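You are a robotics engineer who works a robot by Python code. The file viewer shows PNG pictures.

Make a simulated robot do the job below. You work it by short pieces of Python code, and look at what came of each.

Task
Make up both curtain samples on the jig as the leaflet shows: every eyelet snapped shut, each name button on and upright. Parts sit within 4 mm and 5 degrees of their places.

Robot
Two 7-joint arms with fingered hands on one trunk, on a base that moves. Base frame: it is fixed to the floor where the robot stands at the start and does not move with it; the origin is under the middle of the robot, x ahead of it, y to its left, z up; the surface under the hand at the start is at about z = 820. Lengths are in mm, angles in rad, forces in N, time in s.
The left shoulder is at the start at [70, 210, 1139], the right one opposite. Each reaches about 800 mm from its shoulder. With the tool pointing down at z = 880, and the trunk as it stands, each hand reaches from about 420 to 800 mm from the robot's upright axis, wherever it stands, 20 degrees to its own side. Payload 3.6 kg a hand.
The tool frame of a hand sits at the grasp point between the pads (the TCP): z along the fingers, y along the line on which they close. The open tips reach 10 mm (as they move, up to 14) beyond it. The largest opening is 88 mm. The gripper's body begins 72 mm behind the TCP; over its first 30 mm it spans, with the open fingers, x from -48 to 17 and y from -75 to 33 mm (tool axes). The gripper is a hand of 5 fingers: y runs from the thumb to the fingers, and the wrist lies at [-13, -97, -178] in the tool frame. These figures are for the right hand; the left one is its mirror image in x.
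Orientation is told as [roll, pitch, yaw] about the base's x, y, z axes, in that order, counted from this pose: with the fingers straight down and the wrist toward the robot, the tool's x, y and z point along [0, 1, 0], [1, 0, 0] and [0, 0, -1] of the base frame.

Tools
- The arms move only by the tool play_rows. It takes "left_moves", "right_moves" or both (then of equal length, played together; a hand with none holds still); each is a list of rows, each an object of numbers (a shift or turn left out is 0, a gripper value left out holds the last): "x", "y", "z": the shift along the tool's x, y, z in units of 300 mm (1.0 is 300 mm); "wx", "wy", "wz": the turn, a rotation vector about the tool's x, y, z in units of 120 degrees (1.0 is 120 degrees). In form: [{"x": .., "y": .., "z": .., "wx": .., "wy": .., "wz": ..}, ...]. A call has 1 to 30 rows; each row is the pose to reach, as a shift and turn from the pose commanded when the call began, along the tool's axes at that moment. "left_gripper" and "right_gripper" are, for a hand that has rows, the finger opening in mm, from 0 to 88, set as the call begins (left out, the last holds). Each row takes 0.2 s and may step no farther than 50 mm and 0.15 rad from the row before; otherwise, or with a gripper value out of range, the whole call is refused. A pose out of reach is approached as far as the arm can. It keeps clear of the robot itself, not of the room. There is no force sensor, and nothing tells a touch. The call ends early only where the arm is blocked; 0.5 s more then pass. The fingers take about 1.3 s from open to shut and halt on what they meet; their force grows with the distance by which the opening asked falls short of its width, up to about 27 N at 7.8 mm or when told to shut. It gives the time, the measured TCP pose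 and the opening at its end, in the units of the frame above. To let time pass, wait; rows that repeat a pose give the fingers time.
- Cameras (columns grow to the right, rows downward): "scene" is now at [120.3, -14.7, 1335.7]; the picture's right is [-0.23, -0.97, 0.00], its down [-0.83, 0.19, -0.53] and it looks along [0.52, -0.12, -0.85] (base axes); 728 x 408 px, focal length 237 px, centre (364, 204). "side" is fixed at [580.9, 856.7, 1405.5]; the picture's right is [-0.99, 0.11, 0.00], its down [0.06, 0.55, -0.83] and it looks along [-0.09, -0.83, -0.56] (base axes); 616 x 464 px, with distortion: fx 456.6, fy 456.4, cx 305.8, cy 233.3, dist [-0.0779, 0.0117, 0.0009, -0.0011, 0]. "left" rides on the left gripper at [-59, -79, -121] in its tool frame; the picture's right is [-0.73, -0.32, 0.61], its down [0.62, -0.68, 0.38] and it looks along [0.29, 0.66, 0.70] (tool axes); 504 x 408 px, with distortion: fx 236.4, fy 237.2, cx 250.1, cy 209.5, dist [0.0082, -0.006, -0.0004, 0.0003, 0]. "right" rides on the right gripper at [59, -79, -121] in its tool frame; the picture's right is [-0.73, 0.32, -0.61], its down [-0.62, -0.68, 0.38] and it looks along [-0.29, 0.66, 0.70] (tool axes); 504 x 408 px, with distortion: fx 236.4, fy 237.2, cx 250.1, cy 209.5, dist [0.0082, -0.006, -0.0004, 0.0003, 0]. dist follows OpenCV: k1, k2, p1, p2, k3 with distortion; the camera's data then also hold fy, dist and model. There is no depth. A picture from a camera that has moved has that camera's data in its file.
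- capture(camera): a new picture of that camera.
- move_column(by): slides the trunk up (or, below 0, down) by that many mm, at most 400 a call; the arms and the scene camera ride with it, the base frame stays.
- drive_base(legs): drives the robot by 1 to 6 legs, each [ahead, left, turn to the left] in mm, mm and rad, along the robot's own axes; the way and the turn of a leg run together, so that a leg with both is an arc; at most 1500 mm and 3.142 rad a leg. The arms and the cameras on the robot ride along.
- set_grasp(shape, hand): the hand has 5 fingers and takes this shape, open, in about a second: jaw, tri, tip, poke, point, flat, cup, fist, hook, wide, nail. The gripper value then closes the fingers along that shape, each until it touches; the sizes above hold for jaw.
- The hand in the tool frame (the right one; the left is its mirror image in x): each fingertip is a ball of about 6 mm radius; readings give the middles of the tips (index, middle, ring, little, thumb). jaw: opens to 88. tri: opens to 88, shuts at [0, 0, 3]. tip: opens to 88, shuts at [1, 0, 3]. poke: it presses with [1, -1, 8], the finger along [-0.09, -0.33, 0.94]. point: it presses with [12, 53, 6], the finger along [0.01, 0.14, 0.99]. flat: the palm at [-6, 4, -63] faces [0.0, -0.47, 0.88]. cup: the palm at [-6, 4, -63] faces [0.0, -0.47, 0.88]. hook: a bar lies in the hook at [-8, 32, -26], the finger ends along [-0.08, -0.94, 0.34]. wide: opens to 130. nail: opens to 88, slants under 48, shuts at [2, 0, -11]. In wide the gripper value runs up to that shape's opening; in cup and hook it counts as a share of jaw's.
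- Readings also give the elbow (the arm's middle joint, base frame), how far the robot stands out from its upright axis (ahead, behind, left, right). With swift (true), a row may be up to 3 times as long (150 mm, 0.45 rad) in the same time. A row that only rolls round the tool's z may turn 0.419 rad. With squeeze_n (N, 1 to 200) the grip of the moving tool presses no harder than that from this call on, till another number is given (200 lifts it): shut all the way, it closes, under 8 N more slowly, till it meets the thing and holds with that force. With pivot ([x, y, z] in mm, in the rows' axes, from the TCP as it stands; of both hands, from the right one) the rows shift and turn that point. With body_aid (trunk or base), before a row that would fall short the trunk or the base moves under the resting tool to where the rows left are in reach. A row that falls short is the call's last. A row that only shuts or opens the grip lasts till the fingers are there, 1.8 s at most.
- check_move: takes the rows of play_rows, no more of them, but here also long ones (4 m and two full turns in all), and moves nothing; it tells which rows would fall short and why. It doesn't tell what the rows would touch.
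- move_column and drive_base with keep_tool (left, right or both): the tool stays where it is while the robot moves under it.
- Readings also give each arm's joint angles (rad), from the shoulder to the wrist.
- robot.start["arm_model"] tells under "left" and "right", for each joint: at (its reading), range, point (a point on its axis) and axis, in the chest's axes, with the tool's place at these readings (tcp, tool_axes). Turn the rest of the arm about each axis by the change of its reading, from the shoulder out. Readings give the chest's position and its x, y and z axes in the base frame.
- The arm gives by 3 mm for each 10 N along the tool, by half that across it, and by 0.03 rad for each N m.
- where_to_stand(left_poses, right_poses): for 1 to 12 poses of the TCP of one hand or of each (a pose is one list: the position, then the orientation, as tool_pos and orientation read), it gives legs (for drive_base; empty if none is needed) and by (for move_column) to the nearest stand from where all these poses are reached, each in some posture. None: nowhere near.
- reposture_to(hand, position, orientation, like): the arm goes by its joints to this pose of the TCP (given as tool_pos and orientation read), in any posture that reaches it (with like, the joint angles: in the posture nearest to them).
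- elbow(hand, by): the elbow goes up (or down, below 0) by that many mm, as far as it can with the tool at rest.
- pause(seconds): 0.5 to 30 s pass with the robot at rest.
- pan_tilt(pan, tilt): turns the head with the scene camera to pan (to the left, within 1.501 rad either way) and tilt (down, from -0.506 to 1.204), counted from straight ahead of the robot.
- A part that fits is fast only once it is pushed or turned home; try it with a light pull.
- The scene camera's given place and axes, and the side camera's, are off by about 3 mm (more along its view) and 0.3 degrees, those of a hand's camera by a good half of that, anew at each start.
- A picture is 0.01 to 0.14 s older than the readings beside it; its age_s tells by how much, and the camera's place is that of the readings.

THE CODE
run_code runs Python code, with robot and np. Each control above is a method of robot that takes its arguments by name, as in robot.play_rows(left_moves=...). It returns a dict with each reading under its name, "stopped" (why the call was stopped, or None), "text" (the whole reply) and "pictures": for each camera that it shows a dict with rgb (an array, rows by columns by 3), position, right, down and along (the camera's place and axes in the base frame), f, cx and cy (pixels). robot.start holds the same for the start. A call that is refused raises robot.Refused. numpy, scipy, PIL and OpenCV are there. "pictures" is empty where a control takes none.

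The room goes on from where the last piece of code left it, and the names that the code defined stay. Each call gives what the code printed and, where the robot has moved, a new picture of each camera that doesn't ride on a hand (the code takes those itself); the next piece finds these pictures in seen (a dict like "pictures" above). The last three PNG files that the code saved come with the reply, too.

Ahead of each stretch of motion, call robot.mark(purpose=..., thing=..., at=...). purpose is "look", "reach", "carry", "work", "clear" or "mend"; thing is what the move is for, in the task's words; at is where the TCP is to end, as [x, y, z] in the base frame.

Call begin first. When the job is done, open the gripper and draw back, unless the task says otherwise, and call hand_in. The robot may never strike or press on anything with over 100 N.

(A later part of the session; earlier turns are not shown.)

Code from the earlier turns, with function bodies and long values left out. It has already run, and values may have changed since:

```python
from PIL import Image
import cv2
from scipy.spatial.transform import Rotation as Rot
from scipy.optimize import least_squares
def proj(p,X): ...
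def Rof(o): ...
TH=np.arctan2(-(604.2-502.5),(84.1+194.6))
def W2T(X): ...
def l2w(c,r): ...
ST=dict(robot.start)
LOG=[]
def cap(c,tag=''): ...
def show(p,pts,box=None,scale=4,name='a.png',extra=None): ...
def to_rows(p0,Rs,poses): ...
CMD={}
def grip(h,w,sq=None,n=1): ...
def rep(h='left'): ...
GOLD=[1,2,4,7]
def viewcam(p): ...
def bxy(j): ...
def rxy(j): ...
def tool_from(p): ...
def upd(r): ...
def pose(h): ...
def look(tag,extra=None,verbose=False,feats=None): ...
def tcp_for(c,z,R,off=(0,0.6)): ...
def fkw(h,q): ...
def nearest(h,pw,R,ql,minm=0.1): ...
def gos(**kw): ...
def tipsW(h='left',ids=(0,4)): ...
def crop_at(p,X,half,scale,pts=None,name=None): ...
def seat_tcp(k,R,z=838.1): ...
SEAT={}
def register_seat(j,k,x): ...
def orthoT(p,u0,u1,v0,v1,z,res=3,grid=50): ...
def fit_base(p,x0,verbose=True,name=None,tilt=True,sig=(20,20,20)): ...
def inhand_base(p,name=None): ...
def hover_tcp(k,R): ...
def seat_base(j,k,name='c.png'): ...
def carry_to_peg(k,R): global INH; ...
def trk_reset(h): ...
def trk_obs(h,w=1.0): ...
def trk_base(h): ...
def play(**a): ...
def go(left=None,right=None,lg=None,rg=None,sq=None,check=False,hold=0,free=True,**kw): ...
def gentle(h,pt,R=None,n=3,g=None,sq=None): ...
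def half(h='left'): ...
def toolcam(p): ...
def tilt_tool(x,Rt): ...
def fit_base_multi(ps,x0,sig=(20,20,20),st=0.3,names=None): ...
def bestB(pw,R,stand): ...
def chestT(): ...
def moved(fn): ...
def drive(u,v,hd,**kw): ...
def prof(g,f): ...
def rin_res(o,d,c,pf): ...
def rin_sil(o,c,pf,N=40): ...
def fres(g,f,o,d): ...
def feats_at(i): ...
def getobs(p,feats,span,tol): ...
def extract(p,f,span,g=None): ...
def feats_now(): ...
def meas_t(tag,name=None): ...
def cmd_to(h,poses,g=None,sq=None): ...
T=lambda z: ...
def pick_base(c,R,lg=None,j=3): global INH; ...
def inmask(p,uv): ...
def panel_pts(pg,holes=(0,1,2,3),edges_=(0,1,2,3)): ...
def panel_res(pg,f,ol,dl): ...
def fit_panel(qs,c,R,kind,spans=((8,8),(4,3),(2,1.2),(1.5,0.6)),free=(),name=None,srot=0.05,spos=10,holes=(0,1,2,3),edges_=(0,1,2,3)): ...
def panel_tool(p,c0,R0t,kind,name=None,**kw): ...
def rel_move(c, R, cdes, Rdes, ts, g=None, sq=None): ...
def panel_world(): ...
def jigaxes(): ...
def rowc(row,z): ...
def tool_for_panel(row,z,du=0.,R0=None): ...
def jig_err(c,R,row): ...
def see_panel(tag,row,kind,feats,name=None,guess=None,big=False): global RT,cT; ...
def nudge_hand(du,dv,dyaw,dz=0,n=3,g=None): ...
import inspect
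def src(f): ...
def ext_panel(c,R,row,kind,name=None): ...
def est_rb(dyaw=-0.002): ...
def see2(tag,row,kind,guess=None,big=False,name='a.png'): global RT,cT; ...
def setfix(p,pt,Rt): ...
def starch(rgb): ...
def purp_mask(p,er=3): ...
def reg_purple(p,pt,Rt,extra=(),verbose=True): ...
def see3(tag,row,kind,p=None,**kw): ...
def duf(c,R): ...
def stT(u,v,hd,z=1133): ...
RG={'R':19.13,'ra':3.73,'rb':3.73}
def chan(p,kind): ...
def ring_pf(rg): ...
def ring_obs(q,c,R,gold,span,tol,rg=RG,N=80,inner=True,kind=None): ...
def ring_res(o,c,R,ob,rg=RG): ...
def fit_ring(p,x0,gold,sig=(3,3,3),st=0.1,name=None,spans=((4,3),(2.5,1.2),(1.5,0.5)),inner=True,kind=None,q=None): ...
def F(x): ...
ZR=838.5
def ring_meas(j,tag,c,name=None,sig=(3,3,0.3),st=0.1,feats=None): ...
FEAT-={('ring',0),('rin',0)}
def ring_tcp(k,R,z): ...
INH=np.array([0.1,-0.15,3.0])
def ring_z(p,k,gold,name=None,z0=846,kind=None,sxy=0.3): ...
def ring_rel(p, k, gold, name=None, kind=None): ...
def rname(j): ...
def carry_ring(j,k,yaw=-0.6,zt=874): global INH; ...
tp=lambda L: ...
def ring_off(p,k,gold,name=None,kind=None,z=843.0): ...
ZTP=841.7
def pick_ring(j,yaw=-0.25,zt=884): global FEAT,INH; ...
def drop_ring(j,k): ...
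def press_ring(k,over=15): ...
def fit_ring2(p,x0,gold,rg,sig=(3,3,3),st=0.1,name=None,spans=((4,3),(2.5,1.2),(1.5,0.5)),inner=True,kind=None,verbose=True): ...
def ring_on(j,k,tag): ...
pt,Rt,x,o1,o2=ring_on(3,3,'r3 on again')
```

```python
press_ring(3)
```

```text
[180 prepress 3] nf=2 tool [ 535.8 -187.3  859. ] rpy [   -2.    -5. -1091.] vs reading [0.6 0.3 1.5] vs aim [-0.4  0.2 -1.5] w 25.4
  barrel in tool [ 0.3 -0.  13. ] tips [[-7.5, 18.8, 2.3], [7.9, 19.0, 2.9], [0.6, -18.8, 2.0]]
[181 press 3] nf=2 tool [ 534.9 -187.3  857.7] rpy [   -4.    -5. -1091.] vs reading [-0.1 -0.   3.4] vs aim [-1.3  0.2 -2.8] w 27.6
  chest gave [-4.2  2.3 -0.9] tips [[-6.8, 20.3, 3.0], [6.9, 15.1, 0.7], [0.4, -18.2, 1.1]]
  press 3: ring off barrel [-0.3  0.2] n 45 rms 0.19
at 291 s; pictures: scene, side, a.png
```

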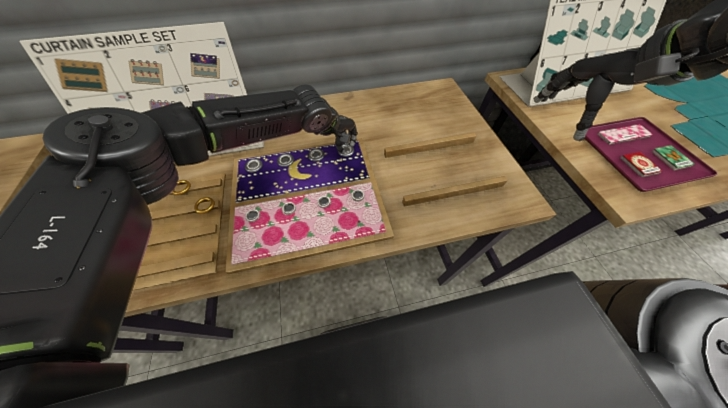

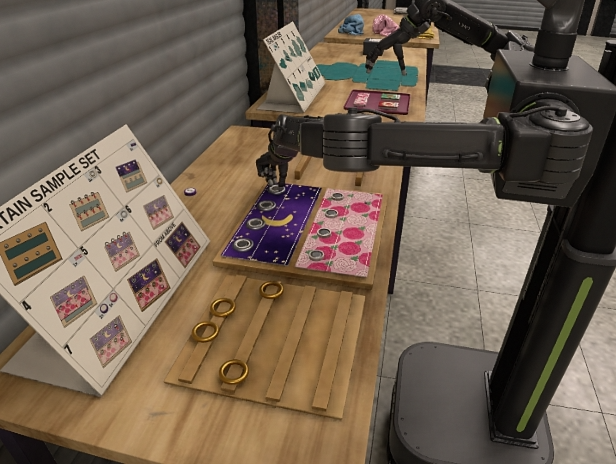

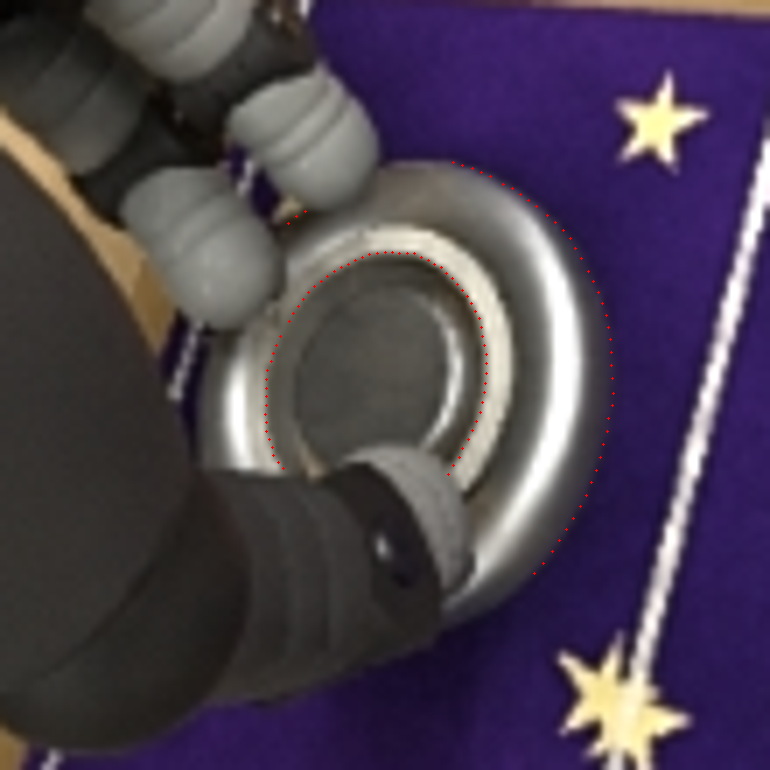

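```python
def pull_test(k,yaw,feats):
    R=Rof([0,0,TH+yaw]);half();p0,R0_=pose('left');t=np.r_[bxy(SEAT[k]),838.8]
    robot.mark(purpose='reach',thing='snapped eyelet, for a light pull',at=t.tolist())
    gos(left=[(np.r_[p0[:2],876],R0_),(np.r_[t[:2],876],R)],blend=20,vmax=45,acc=9,vend=5,vstart=5,lg=70)
    upd(robot.set_grasp(shape='nail',hand='left'));p=look('pull %d high'%k);pt,Rt=pose('left')
    path=[(pt+(t-pt)*[min(1,f*3+0.2),min(1,f*3+0.2),f],R) for f in (0.05,0.15,0.3,0.5,0.7,0.85,0.95,1)]
    play(left_moves=to_rows(pt,Rt,path),left_gripper=48.0,squeeze_n=5);CMD['left']=(t,R)
    p=look('pull %d down'%k);pt,Rt=pose('left');o=Rt.T@(np.r_[t[:2],841]-pt);print(o)
    if np.linalg.norm(o[:2])>2.5: raise RuntimeError('off')
    robot.mark(purpose='work',thing='try the snapped eyelets with a light pull',at=(t+[0,0,5]).tolist())
    grip('left',30,sq=5);p1=look('pull %d shut'%k);pt,Rt=pose('left')
    play(left_moves=to_rows(pt,Rt,[(pt+[0,0,dz],Rt) for dz in (2,4.2,5.5)]));p2=cap('left','pull %d up'%k);sd=cap('side','pull');sd['fix']=LOG[1]['fix']
    ims=[np.hstack([cv2.resize(show(l,None,(m[0]-40,m[1]-40,m[0]+40,m[1]+40),6,None),(480,480)) for m in [proj(viewcam(p1),np.r_[bxy(SEAT[kk]),845])[0] for kk in feats]]) for l in (p1,p2)]
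    Image.fromarray(np.vstack(ims)).save('a.png');rep();return p1,p2,sd
p1,p2,sd=pull_test(1,-0.85,(1,2,3))
```

```text
[182 pull 1 high] nf=4 tool [594.8 -27.5 875.7] rpy [    3.    -4. -1205.] vs reading [0.7 1.1 1.4] vs aim [ 1.2 -0.2 -0.3] w 76.5
[183 pull 1 down] nf=4 tool [593.4 -27.5 839.4] rpy [   -2.     4. -1201.] vs reading [-0.1  0.4  1.8] vs aim [-0.3 -0.1  0.6] w 48.4
[ 0.3 -0.  -1.6]
[184 pull 1 shut] nf=4 tool [593.4 -26.8 839.7] rpy [   -2.     1. -1202.] vs reading [-0.3  0.7  1.7] vs aim [-0.2  0.5  0.9] w 40.5
left t=299.2 pos [592.6 -28.3 843.7] T [566.4 176.6 843.7] ori [-0.001, 0.006, -1.196] w 39.9 tips [[-0.9, 24.4, -11.4], [8.0, -2.1, -48.6], [0.3, -25.7, -10.8]] err [-1.  -0.9  4.9]
at 299 s; pictures: scene, side, a.png
```

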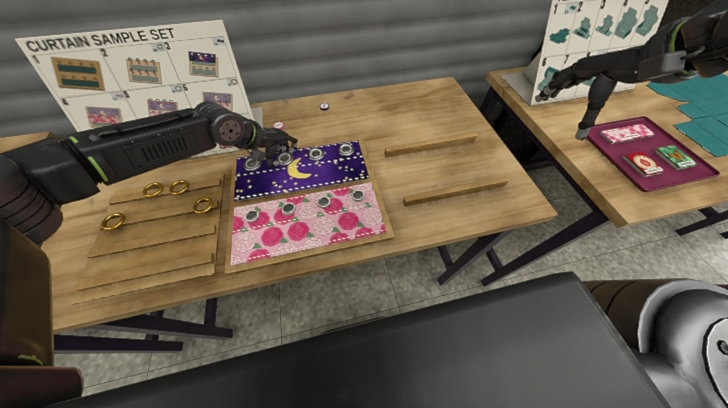

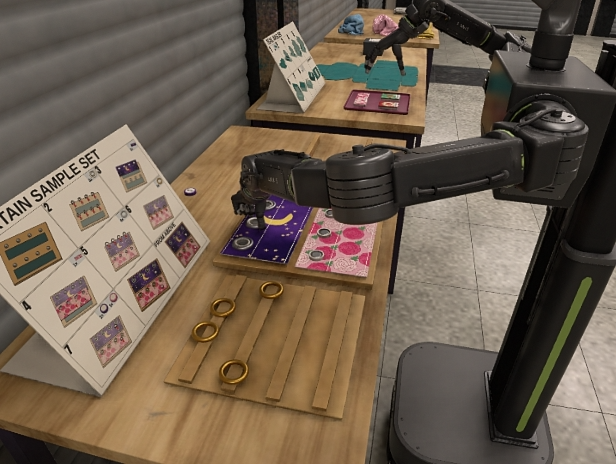

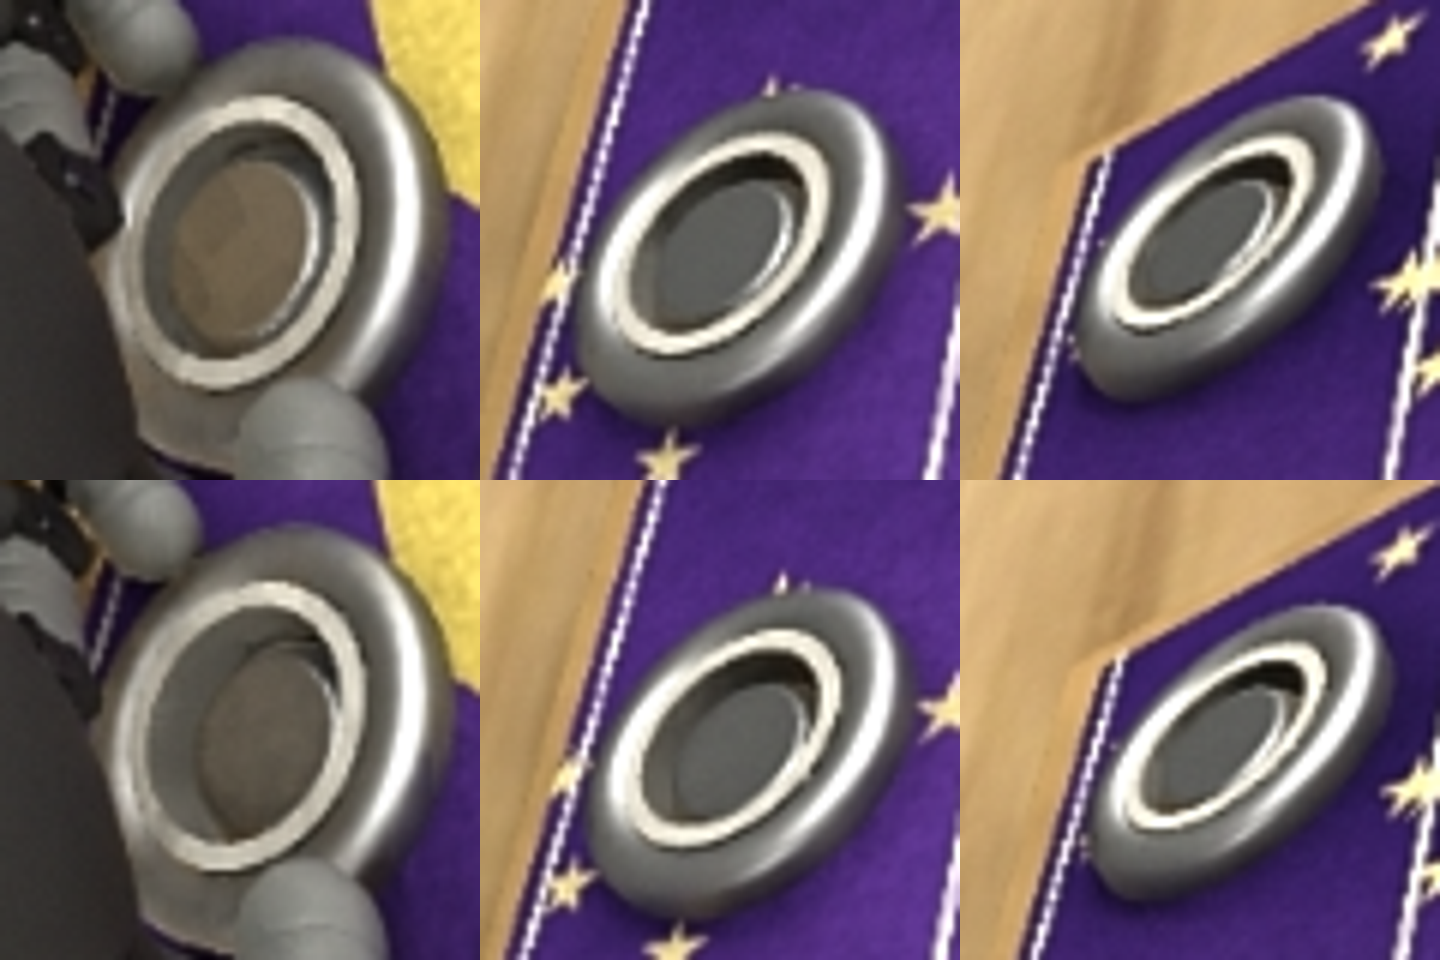

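```python
def pull_end():
    pt,Rt=pose('left');play(left_moves=to_rows(pt,Rt,[(pt-[0,0,dz],Rt) for dz in (2.5,4.7,5.7)]))
    robot.mark(purpose='clear',thing='snapped eyelet',at=(pt+[0,0,30]).tolist())
    grip('left',48);half();p0,R0_=pose('left');gos(left=[(np.r_[p0[:2],874],R0_)],vmax=20,acc=6,vstart=4,vend=6)
pull_end()
p=look('purple after pull')
for kk in (1,2,3): ring_off(p,kk,False)
ims=[np.hstack([cv2.resize(show(l,None,(m[0]-40,m[1]-40,m[0]+40,m[1]+40),6,None),(480,480)) for m in [proj(viewcam(l),np.r_[bxy(SEAT[kk]),845])[0] for kk in (1,2,3)]]) for l in (LOG[182],p)]
Image.fromarray(np.vstack(ims)).save('d.png')
pt,Rt=pose('left');pt2,Rt2=reg_purple(dict(p),pt,Rt)
def drop_ring(j,k):
    pt,Rt=pose('left');t=ring_tcp(k,Rt,848)+Rt@np.array([0,-0.5,0]);t[2]=851.0;d=t-pt
    path=[(pt+[d[0]*1.1,d[1]*1.1,d[2]*f],Rt) for f in (0.3,0.65,0.9,1.0)]
    play(left_moves=to_rows(pt,Rt,path));CMD['left']=(t,Rt)
    pt,Rt,x,o1,o2=ring_on(j,k,'r%d on %d'%(j,k));e=(o1+o2)/2-[0.2,-0.45]
    if abs(e[0])>0.8 or abs(e[1])>0.6:
        gentle('left',pt-Rt@np.r_[e*1.4,0],n=2);pt,Rt,x,o1,o2=ring_on(j,k,'r%d on again'%j);e=(o1+o2)/2-[0.2,-0.45]
    if abs(e[0])>0.9 or abs(e[1])>0.7 or x[2]>850.2: raise RuntimeError('not centred')
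    grip('left',49);p=look('r%d free'%j);z=ring_rel(p,k,j in GOLD,'c.png');o=ring_off(p,k,j in GOLD)
    if z>844.6 or np.linalg.norm(o)>1.0: raise RuntimeError('ring sits high')
robot.mark(purpose='reach',thing='gold eyelet ring',at=np.r_[rxy(4),ZTP].tolist())
upd(robot.set_grasp(shape='tri',hand='left'))
pick_ring(4,yaw=-0.35);carry_ring(4,4,yaw=-0.75)
```

```text
[187 purple after pull] nf=4 tool [593.3 -27.2 873.6] rpy [   -3.     0. -1200.] vs reading [1.4 1.1 1.9] vs aim [ 0.9 -0.  -0.4] w 48.3
  purple after pull: ring off barrel [ 0.1 -0. ] n 84 rms 0.16
  purple after pull: ring off barrel [0. 0.] n 96 rms 0.29
  purple after pull: ring off barrel [-0.1  0.1] n 83 rms 0.27
  reg n 31532 [] dx [-1.   0.9  0.6  5.1  0.4 10.3] vs reading (u,v,z) [-0.3  2.   2.5]
[188 r4 down] nf=5 tool [570.7 197.5 841.8] rpy [   1.    4. -698.] vs reading [-0.1  0.5  3.9] vs aim [ 0.5 -0.2  0.6] w 60.1
  ring at [569.4 197.6 838.5] tilt deg [-0.2  0.3] n [25, 39] rms 0.14
  in hand [-0.7 -1.1  3.3] tilt in tool [ 0.1 -0.4]
[189 r4 shut] nf=4 tool [570.7 196.6 841.3] rpy [   5.   -0. -696.] vs reading [-0.2 -0.2  3.5] vs aim [ 0.5 -1.   0.1] w 40.8
  ring at [571.1 195.8 838.6] tilt deg [-3. -0.] n [16, 56] rms 0.14
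  in hand [-0.3  0.9  2.7] tilt in tool [-2.  -2.3]
  w 40.8
[190 r4 over 4] nf=5 tool [471.4 107.  856.2] rpy [    3.    -0. -1102.] vs reading [-0.6 -0.9  1.7] vs aim [ 0.1 -0.2 -0. ] w 40.8
   [(('bore', 1), 30), (('bore', 2), 40), (('bore', 3), 19), (('bore', 6), 36), (('bore', 7), 33)]
  ring at [471.4 106.3 853.4] tilt deg [-1.1  2. ] n [28, 44] rms 0.14
  in hand [-0.3  0.7  2.8] off barrel [-0. -0.] w 40.8
at 311 s; pictures: scene, side, d.png, a.png, b.png
```

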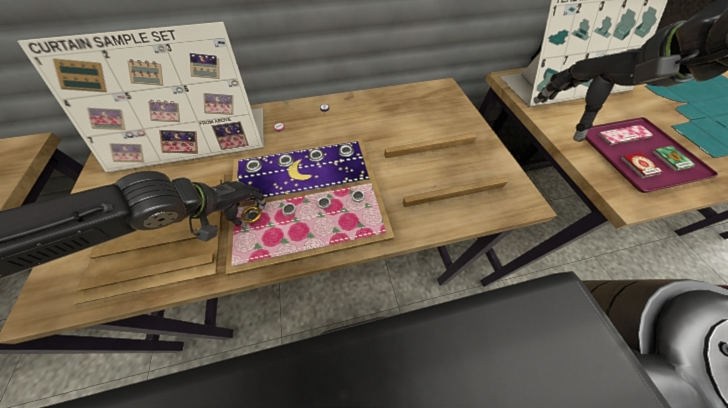

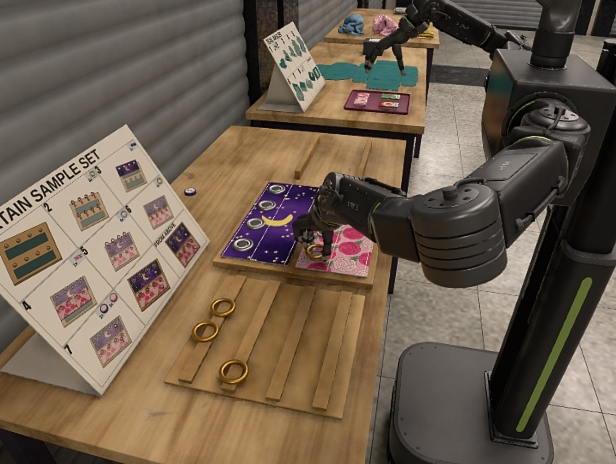

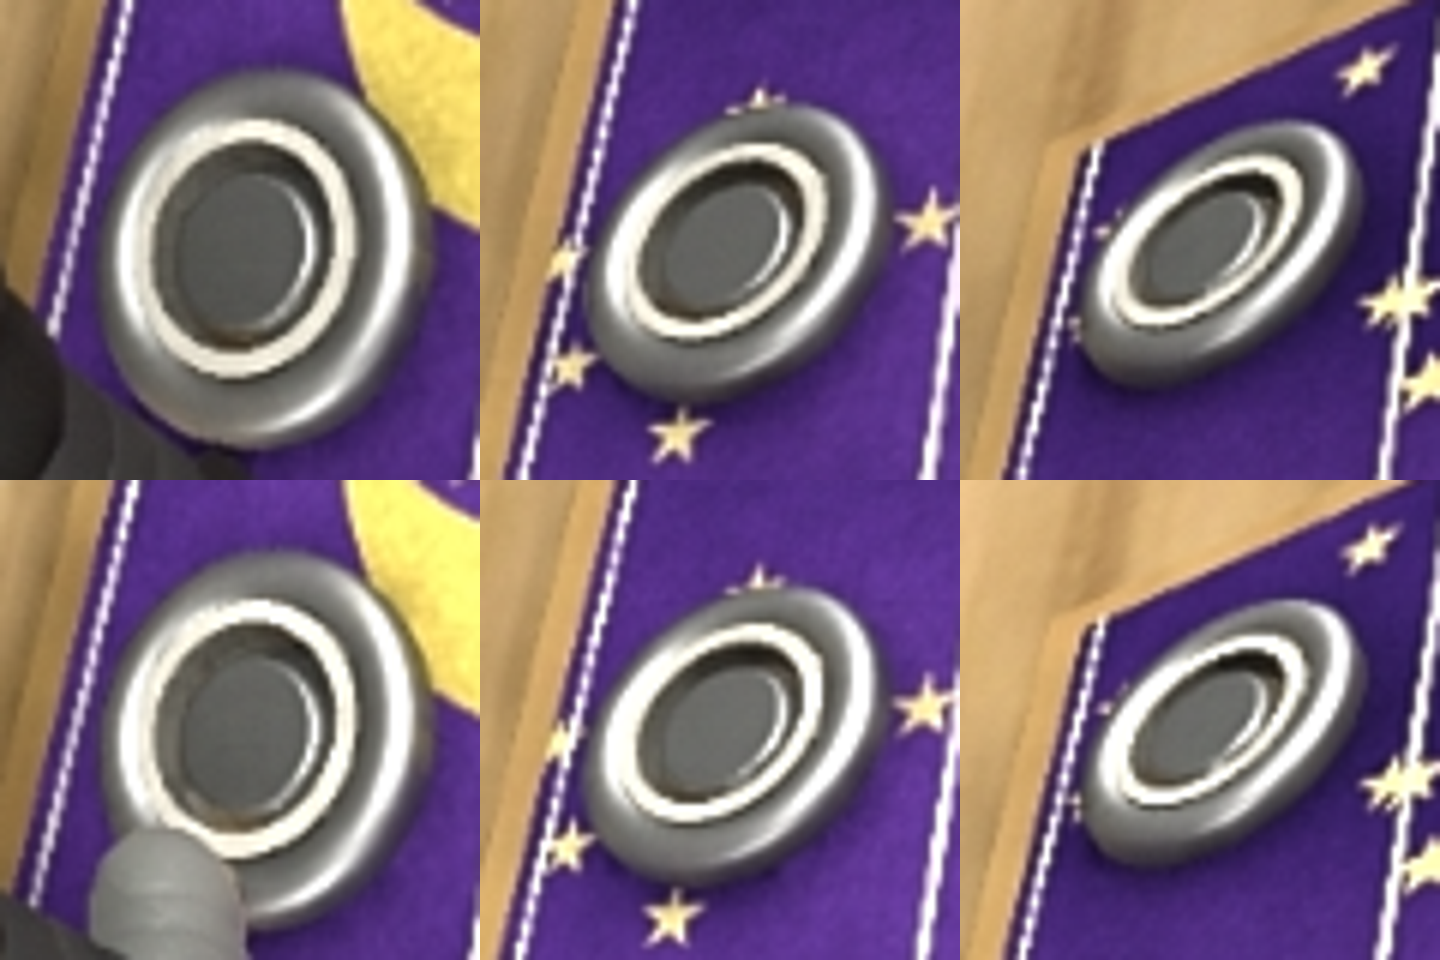

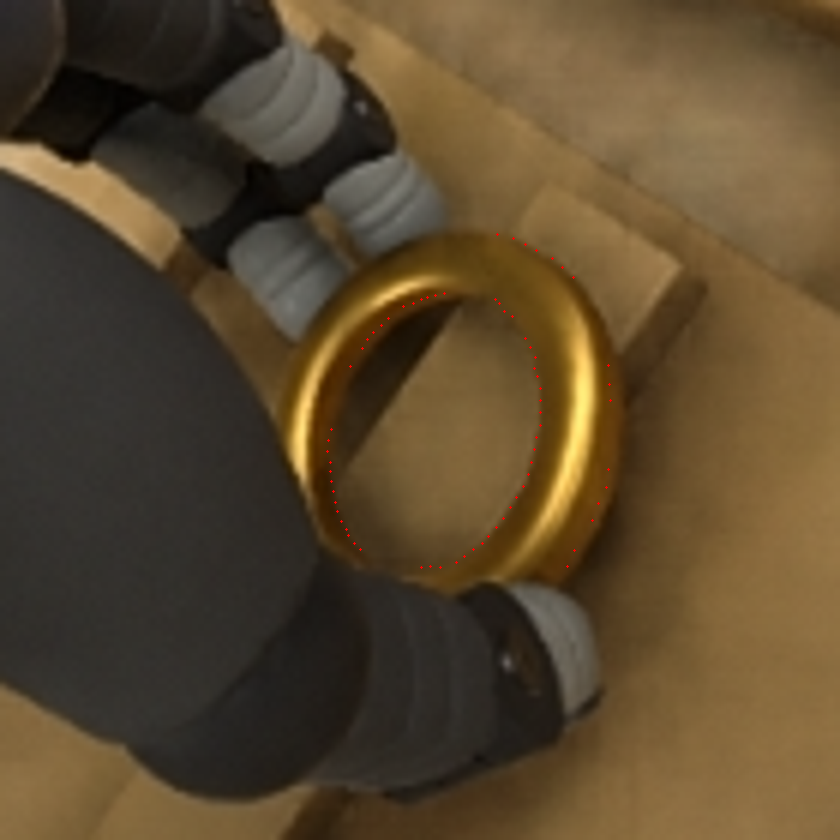

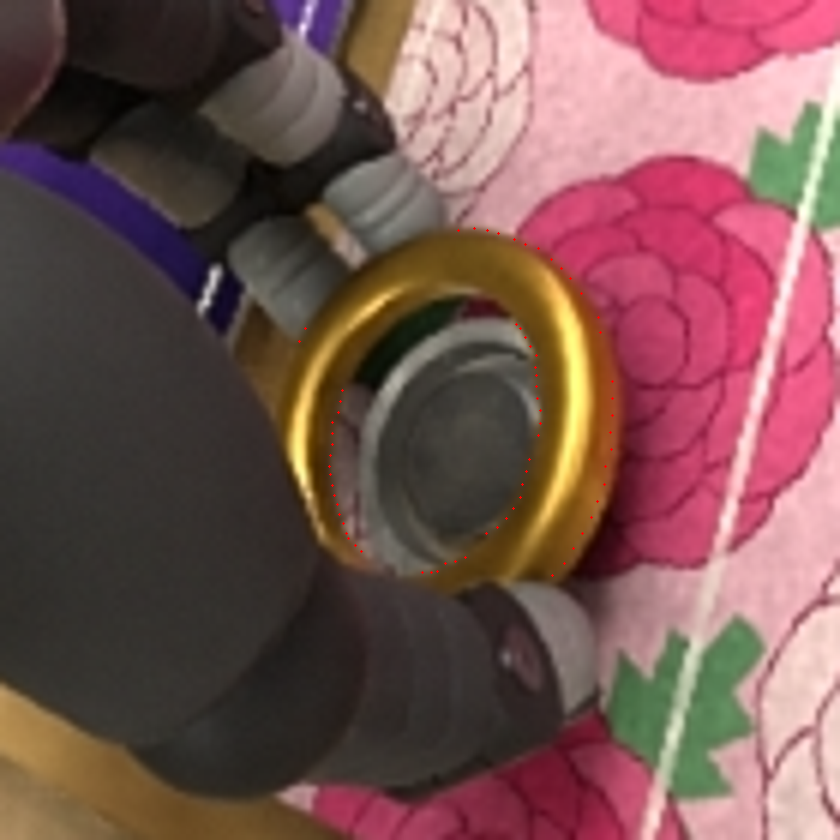

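```python
_chan4=chan
def chan(p,kind):
    a=p['rgb'].astype(float)
    if kind=='gb': return a[...,2]-a[...,1]
    if kind=='br': return 150*(a[...,2]+3)/(a[...,0]+10)
    return _chan4(p,kind)
l=LOG[189];pt_,Rt_=tool_from(l);x=fit_ring2(l,[*rxy(4),838.5],True,RG,sig=(3,3,0.05),st=0.01,kind='br',name='a.png');print('in hand at grip',Rt_.T@(x[:3]-pt_))
l=LOG[190];pt_,Rt_=tool_from(l)
for kd in ('gb','br'):
    x=fit_ring2(l,pt_+Rt_@INH,True,RG,sig=(3,3,0.05),st=0.01,kind=kd,name='b.png' if kd=='gb' else None);print(kd,'in hand',Rt_.T@(x[:3]-pt_))
    x=fit_ring2(l,pt_+Rt_@INH,True,RG,sig=(3,3,3),st=0.05,kind=kd);print(kd,'in hand free',Rt_.T@(x[:3]-pt_))
```

```text
ring at [570.8 195.9 838.5] tilt deg [-0.1  0.5] n [24, 39] rms 0.15
in hand at grip [-0.5  0.6  2.8]
  ring at [471.2 106.3 853.4] tilt deg [0.1 0.2] n [23, 56] rms 0.16
gb in hand [-0.5  0.5  2.7]
  ring at [471.6 106.1 852.7] tilt deg [-0.6 -0.3] n [28, 46] rms 0.17
gb in hand free [-0.3  0.9  3.5]
  ring at [471.3 106.4 853.4] tilt deg [-0.   0.6] n [22, 33] rms 0.13
br in hand [-0.4  0.5  2.7]
  ring at [471.6 106.7 852.9] tilt deg [3.  1.9] n [20, 48] rms 0.18
br in hand free [-0.   0.3  3.2]
at 311 s; pictures: a.png, b.png
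```

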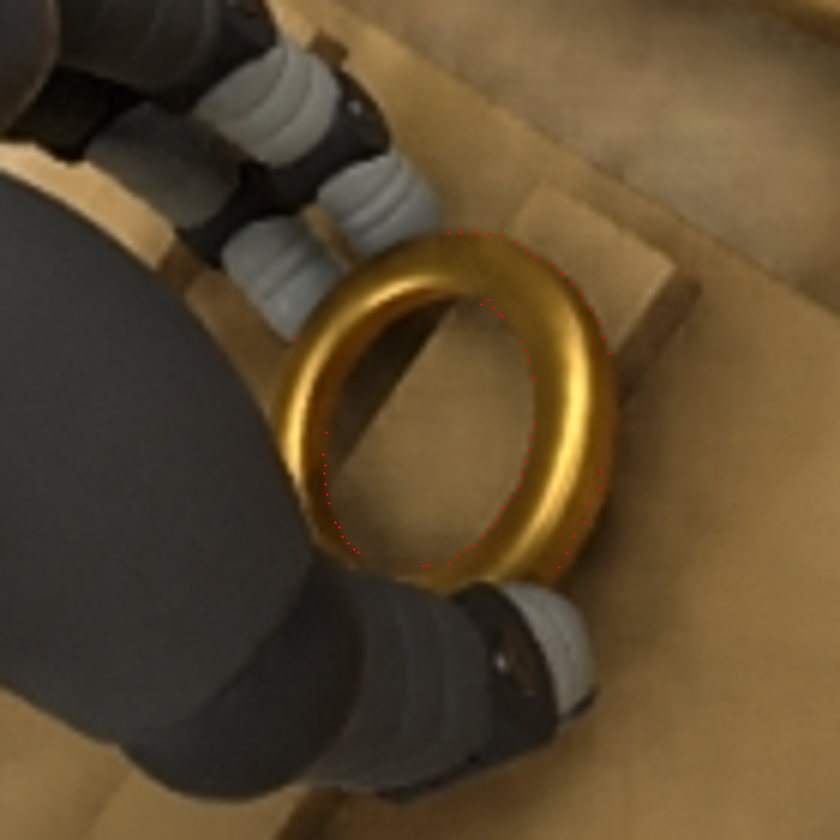

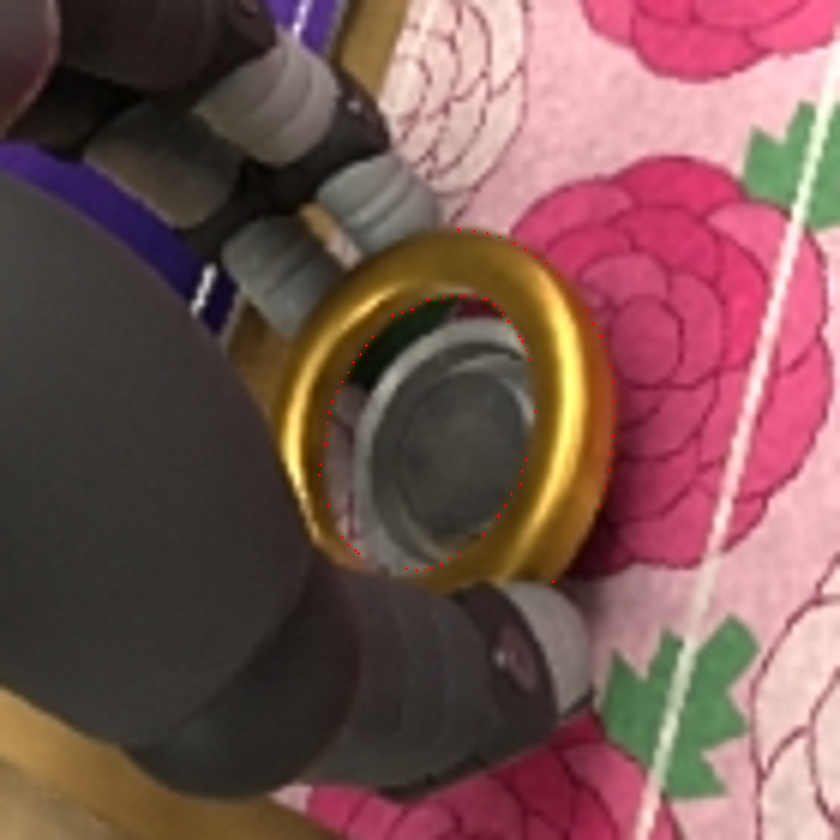

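```python
_ring_obs0=ring_obs
def ring_obs(q,c,R,gold,span,tol,rg=RG,N=80,inner=True,kind=None):
    if gold and kind is None: kind='gb' if W2T(c)[1]<320 else 'br'
    return _ring_obs0(q,c,R,gold,span,tol,rg,N,inner,kind)
INH=np.array([-0.45,0.5,2.7])
drop_ring(4,4)
```

```text
[191 r4 on 4] nf=5 tool [471.6 107.7 851.5] rpy [    3.    -1. -1101.] vs reading [0.2 0.1 1.2] vs aim [0.2 0.3 0.5] w 40.8
  z 848.0 off (fit) [0.7 0. ] off (grip) [ 0.3 -0.6] chest [-2.5, 88.4, 1135.1]
[192 r4 free] nf=5 tool [471.7 107.3 851.5] rpy [    6.     0. -1101.] vs reading [ 0.5 -0.3  1.4] vs aim [ 0.3 -0.1  0.5] w 48.1
  r4 free: barrel [-0.1  0.1] dr 0.04 n 90 ring z 843.24 n 38 rms 0.34
  r4 free: ring off barrel [0.8 0.7] n 46 rms 0.17
Traceback (most recent call last):
  File "code130", line 6, in <module>
    drop_ring(4,4)
    ~~~~~~~~~^^^^^
  File "code128", line 20, in drop_ring
    if z>844.6 or np.linalg.norm(o)>1.0: raise RuntimeError('ring sits high')
                                         ^^^^^^^^^^^^^^^^^^^^^^^^^^^^^^^^^^^^
RuntimeError: ring sits high
at 313 s; pictures: scene, side, b.png, c.png
```

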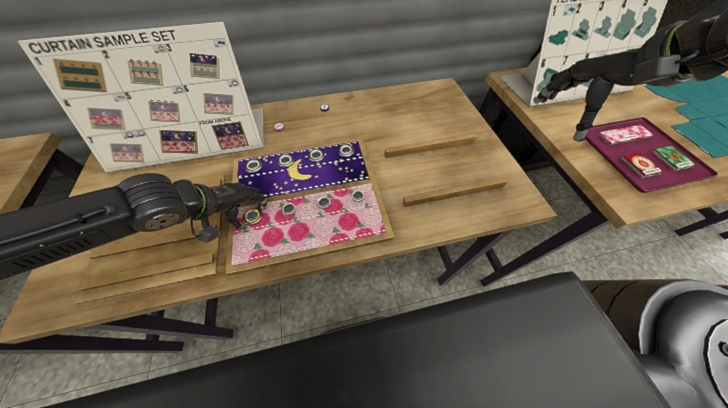

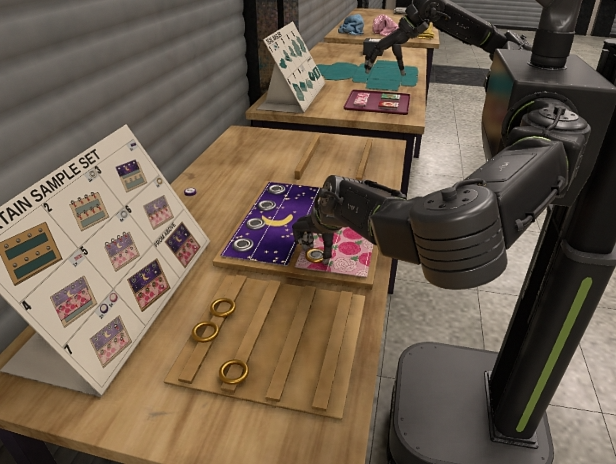

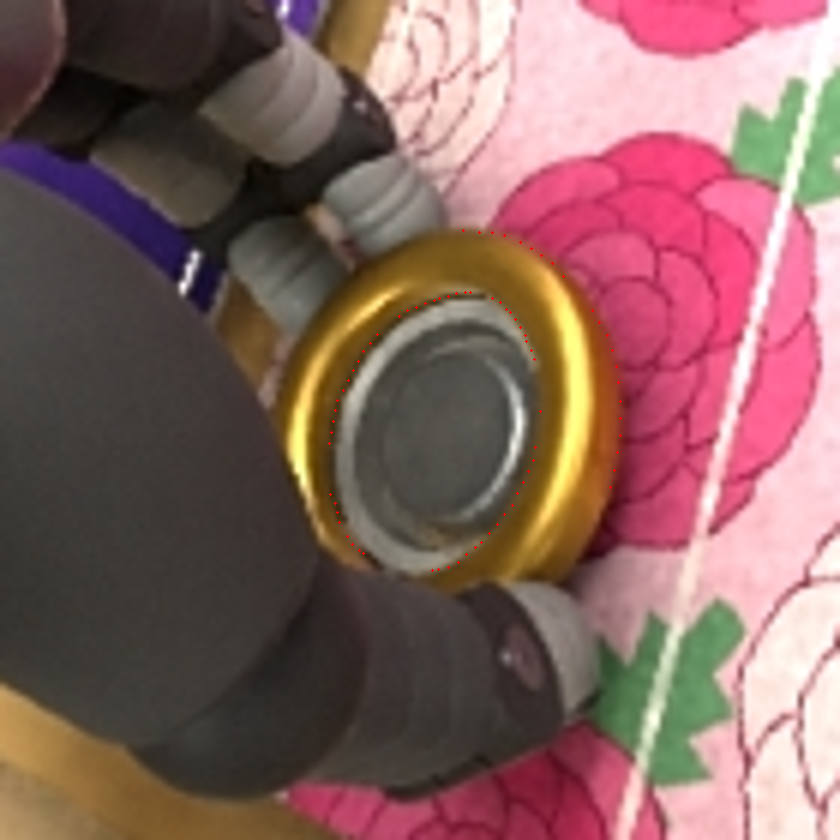

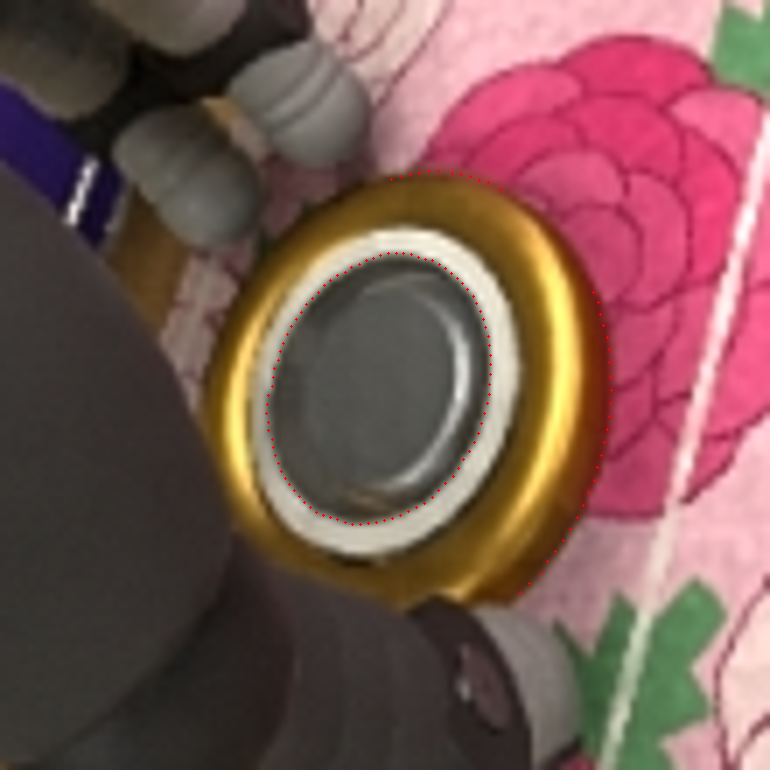

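```python
s_=inspect.getsource(ring_off).replace("R=RG['R']+0.35","R=RG['R']+(-0.1 if gold else 0.35)");exec(s_)
ring_off(LOG[192],4,True)
def drop_ring(j,k):
    pt,Rt=pose('left');t=ring_tcp(k,Rt,848)+Rt@np.array([0,-0.5,0]);t[2]=851.0;d=t-pt
    path=[(pt+[d[0]*1.1,d[1]*1.1,d[2]*f],Rt) for f in (0.3,0.65,0.9,1.0)]
    play(left_moves=to_rows(pt,Rt,path));CMD['left']=(t,Rt)
    pt,Rt,x,o1,o2=ring_on(j,k,'r%d on %d'%(j,k));e=(o1+o2)/2-[0.25,-0.4]
    if abs(e[0])>0.8 or abs(e[1])>0.6:
        gentle('left',pt-Rt@np.r_[e*1.4,0],n=2);pt,Rt,x,o1,o2=ring_on(j,k,'r%d on again'%j);e=(o1+o2)/2-[0.25,-0.4]
    if abs(e[0])>0.9 or abs(e[1])>0.7 or x[2]>850.2: raise RuntimeError('not centred')
    grip('left',49);p=look('r%d free'%j);z=ring_rel(p,k,j in GOLD,'c.png');o=ring_off(p,k,j in GOLD)
    if z>844.6 or np.linalg.norm(o)>1.5: raise RuntimeError('ring sits high')
press_ring(4);Image.open('a.png').save('d.png')
pick_ring(1,yaw=-0.35);carry_ring(1,5,yaw=-0.8);drop_ring(1,5)
```

```text
r4 free: ring off barrel [0.3 0.6] n 48 rms 0.21
[193 prepress 4] nf=5 tool [471.9 107.  860.2] rpy [    4.    -0. -1101.] vs reading [-0.7  0.7  0.3] vs aim [ 0.4  1.  -0.3] w 27.8
  barrel in tool [-0.8  0.4 14.2] tips [[-6.5, 18.6, 3.5], [7.3, 18.7, 3.1], [-0.1, -20.0, 2.3]]
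[194 press 4] nf=5 tool [469.7 106.4 857.9] rpy [    7.     2. -1100.] vs reading [-0.8  1.1  2.2] vs aim [-1.8  0.4 -2.6] w 27.4
  chest gave [-2.4  0.6  0.3] tips [[-6.0, 19.4, 2.9], [7.0, 16.7, 3.0], [1.7, -19.5, 1.4]]
  press 4: ring off barrel [-0.5 -0.1] n 45 rms 0.25
[195 r1 down] nf=4 tool [658.6 236.6 842.3] rpy [  -1.   -5. -699.] vs reading [-0.   0.4  2.7] vs aim [-0.   0.5  1.1] w 62.1
  ring at [658.5 235.8 838.4] tilt deg [0.2 0.6] n [21, 51] rms 0.13
  in hand [-0.7  0.4  3.8] tilt in tool [ 0.6 -0.2]
[196 r1 shut] nf=3 tool [659.1 236.9 841.3] rpy [  -3.   -4. -702.] vs reading [0.1 1.  3.1] vs aim [0.5 0.8 0.1] w 40.4
  ring at [658.6 236.3 838.4] tilt deg [2.1 1.1] n [16, 52] rms 0.16
  in hand [-0.8  0.   2.9] tilt in tool [2.2 0.9]
  w 40.4
[197 r1 over 5] nf=4 tool [443.8  26.4 855.7] rpy [   -1.     0. -1150.] vs reading [-0.6 -1.1  1.8] vs aim [-0.2 -1.2 -0.7] w 39.9
   [(('bore', 2), 36), (('bore', 3), 23), (('bore', 4), 39), (('bore', 7), 34)]
  ring at [442.8  26.2 852.7] tilt deg [ 1.1 -2.6] n [24, 45] rms 0.13
  in hand [-1.  -0.2  3. ] off barrel [-0.5 -1.1] w 39.9
[198 r1 on 5] nf=4 tool [443.7  29.2 852.7] rpy [   -2.     0. -1145.] vs reading [-0.1  1.8  2.9] vs aim [-0.3  1.1  1.7] w 39.9
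  z 848.9 off (fit) [-0.1 -1.2] off (grip) [ 0.2 -1.7] chest [-2.2, 88.4, 1134.3]
[199 r1 on again] nf=4 tool [444.2  28.6 852.7] rpy [   -1.    -0. -1145.] vs reading [-0.1  0.3  1.8] vs aim [-0.3  0.6  0. ] w 39.8
  z 849.0 off (fit) [ 0.4 -0.4] off (grip) [ 0.5 -0.9] chest [-2.4, 88.5, 1134.3]
[200 r1 free] nf=4 tool [444.3  28.3 852.5] rpy [   -2.    -0. -1145.] vs reading [0.1 0.3 1.8] vs aim [-0.2  0.3 -0.2] w 49.0
  r1 free: barrel [-0.1 -0.1] dr 0.12 n 90 ring z 842.16 n 49 rms 0.28
  r1 free: ring off barrel [-0.4  0.5] n 55 rms 0.28
at 328 s; pictures: scene, side, a.png, b.png, c.png
```

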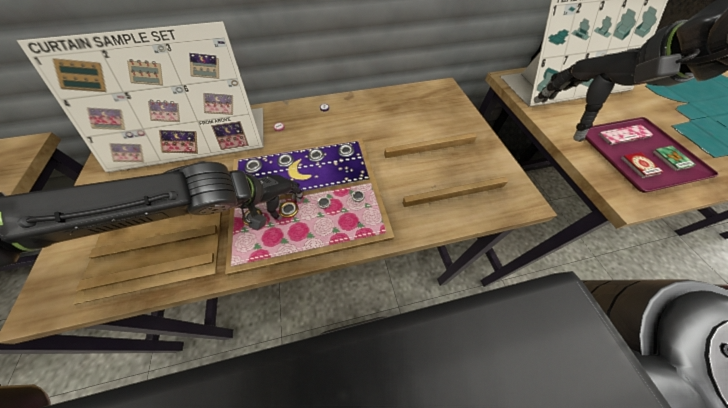

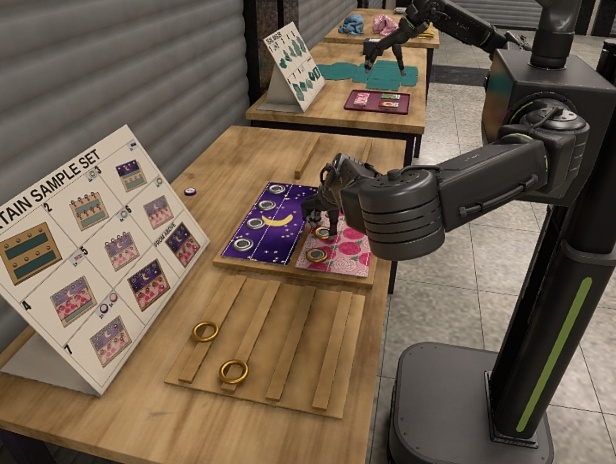

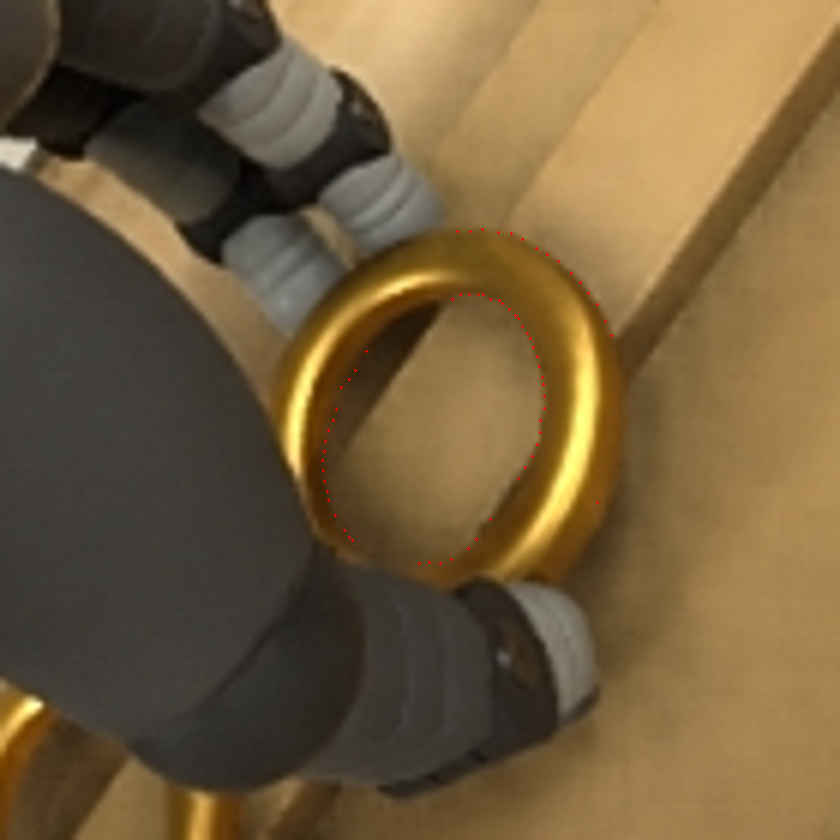

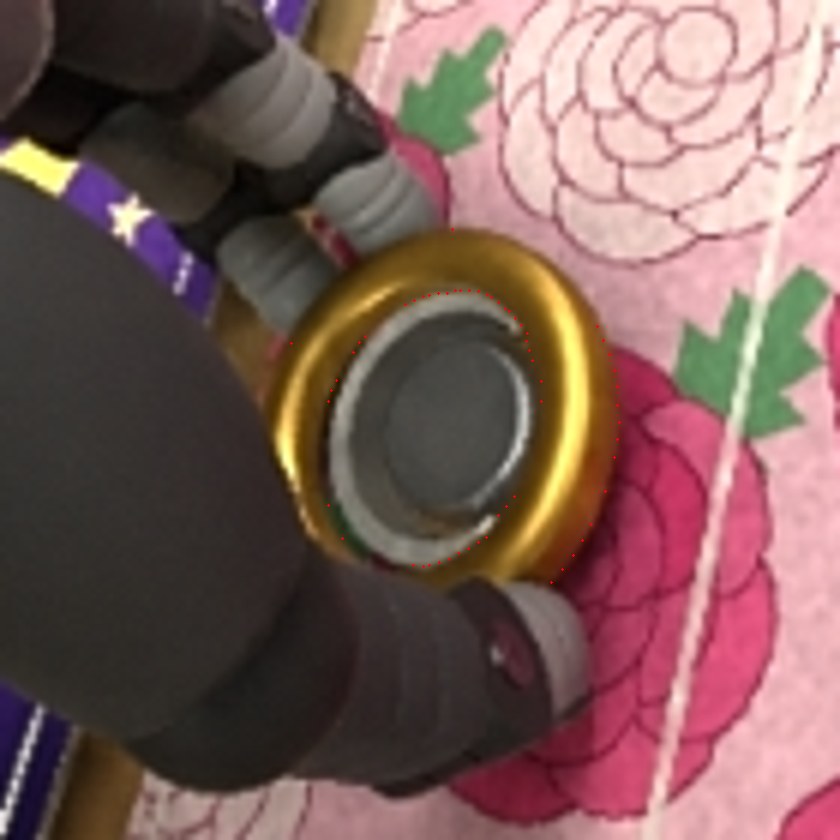

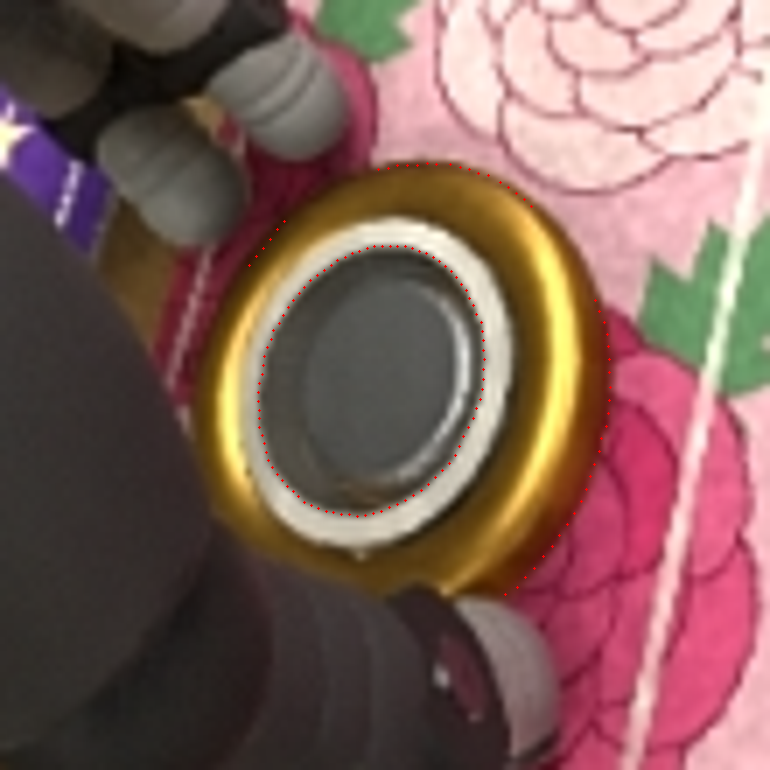

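```python
press_ring(5);im_=Image.open('a.png').copy()
pick_ring(2,yaw=-0.25);carry_ring(2,6,yaw=-0.8);drop_ring(2,6);im_.save('d.png')
```

```text
[201 prepress 5] nf=4 tool [443.5  26.8 859.8] rpy [   -2.     1. -1146.] vs reading [0.7 1.2 2.2] vs aim [ 0.1 -0.2 -0.7] w 25.7
  barrel in tool [ 0.  -0.5 13.8] tips [[-6.5, 19.5, 3.4], [7.1, 18.8, 2.9], [0.1, -20.2, 2.9]]
[202 press 5] nf=4 tool [442.5  25.9 857.5] rpy [    4.     4. -1147.] vs reading [-0.2  1.1  2.6] vs aim [-0.9 -1.1 -3. ] w 30.1
  chest gave [-1.9  1.2  6.8] tips [[-6.5, 19.5, 3.4], [7.6, 18.2, 2.3], [0.7, -20.5, 1.9]]
  press 5: ring off barrel [-2.   0.4] n 32 rms 0.36
[203 r2 down] nf=1 tool [686.6 293.1 841.9] rpy [  -1.    1. -600.] vs reading [-0.2  0.7  2.6] vs aim [-0.7  0.2  0.7] w 60.0
  ring at [686.4 293.1 838.4] tilt deg [0.2 1.1] n [21, 42] rms 0.15
  in hand [-0.2 -0.2  3.4] tilt in tool [ 1.  -0.5]
[204 r2 shut] nf=0 tool [687.2 292.4 840.7] rpy [  -2.    0. -600.] vs reading [ 0.3 -0.1  1.3] vs aim [-0.2 -0.5 -0.5] w 40.6
  ring at [686.5 292.2 838.5] tilt deg [3.5 3.9] n [27, 44] rms 0.16
  in hand [-0.6 -0.4  2.2] tilt in tool [5.2 0.7]
  w 40.6
[205 r2 over 6] nf=3 tool [414.5 -54.2 855.3] rpy [   -2.    -0. -1150.] vs reading [0.4 0.5 1.6] vs aim [-0.  -1.3 -0.4] w 39.8
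   [(('bore', 1), 21), (('bore', 2), 17), (('bore', 4), 40)]
  ring at [413.8 -54.  853.1] tilt deg [-0.4 -0. ] n [27, 41] rms 0.12
  in hand [-0.6 -0.5  2.3] off barrel [-0.  -1.2] w 39.8
[206 r2 on 6] nf=3 tool [414.5 -52.5 852.2] rpy [    1.     2. -1149.] vs reading [0.5 0.5 2.4] vs aim [0.2 0.  1.2] w 39.8
  z 849.1 off (fit) [0.4 0.4] off (grip) [ 0.2 -0.5] chest [-1.1, 87.4, 1137.5]
[207 r2 free] nf=3 tool [414.  -52.5 852.1] rpy [    3.     1. -1148.] vs reading [0.3 0.5 2.4] vs aim [-0.4  0.   1.1] w 49.4
  r2 free: barrel [ 0.4 -0. ] dr 0.05 n 90 ring z 843.38 n 45 rms 0.30
  r2 free: ring off barrel [-0.3 -0.6] n 46 rms 0.28
at 345 s; pictures: scene, side, b.png, c.png, d.png
```

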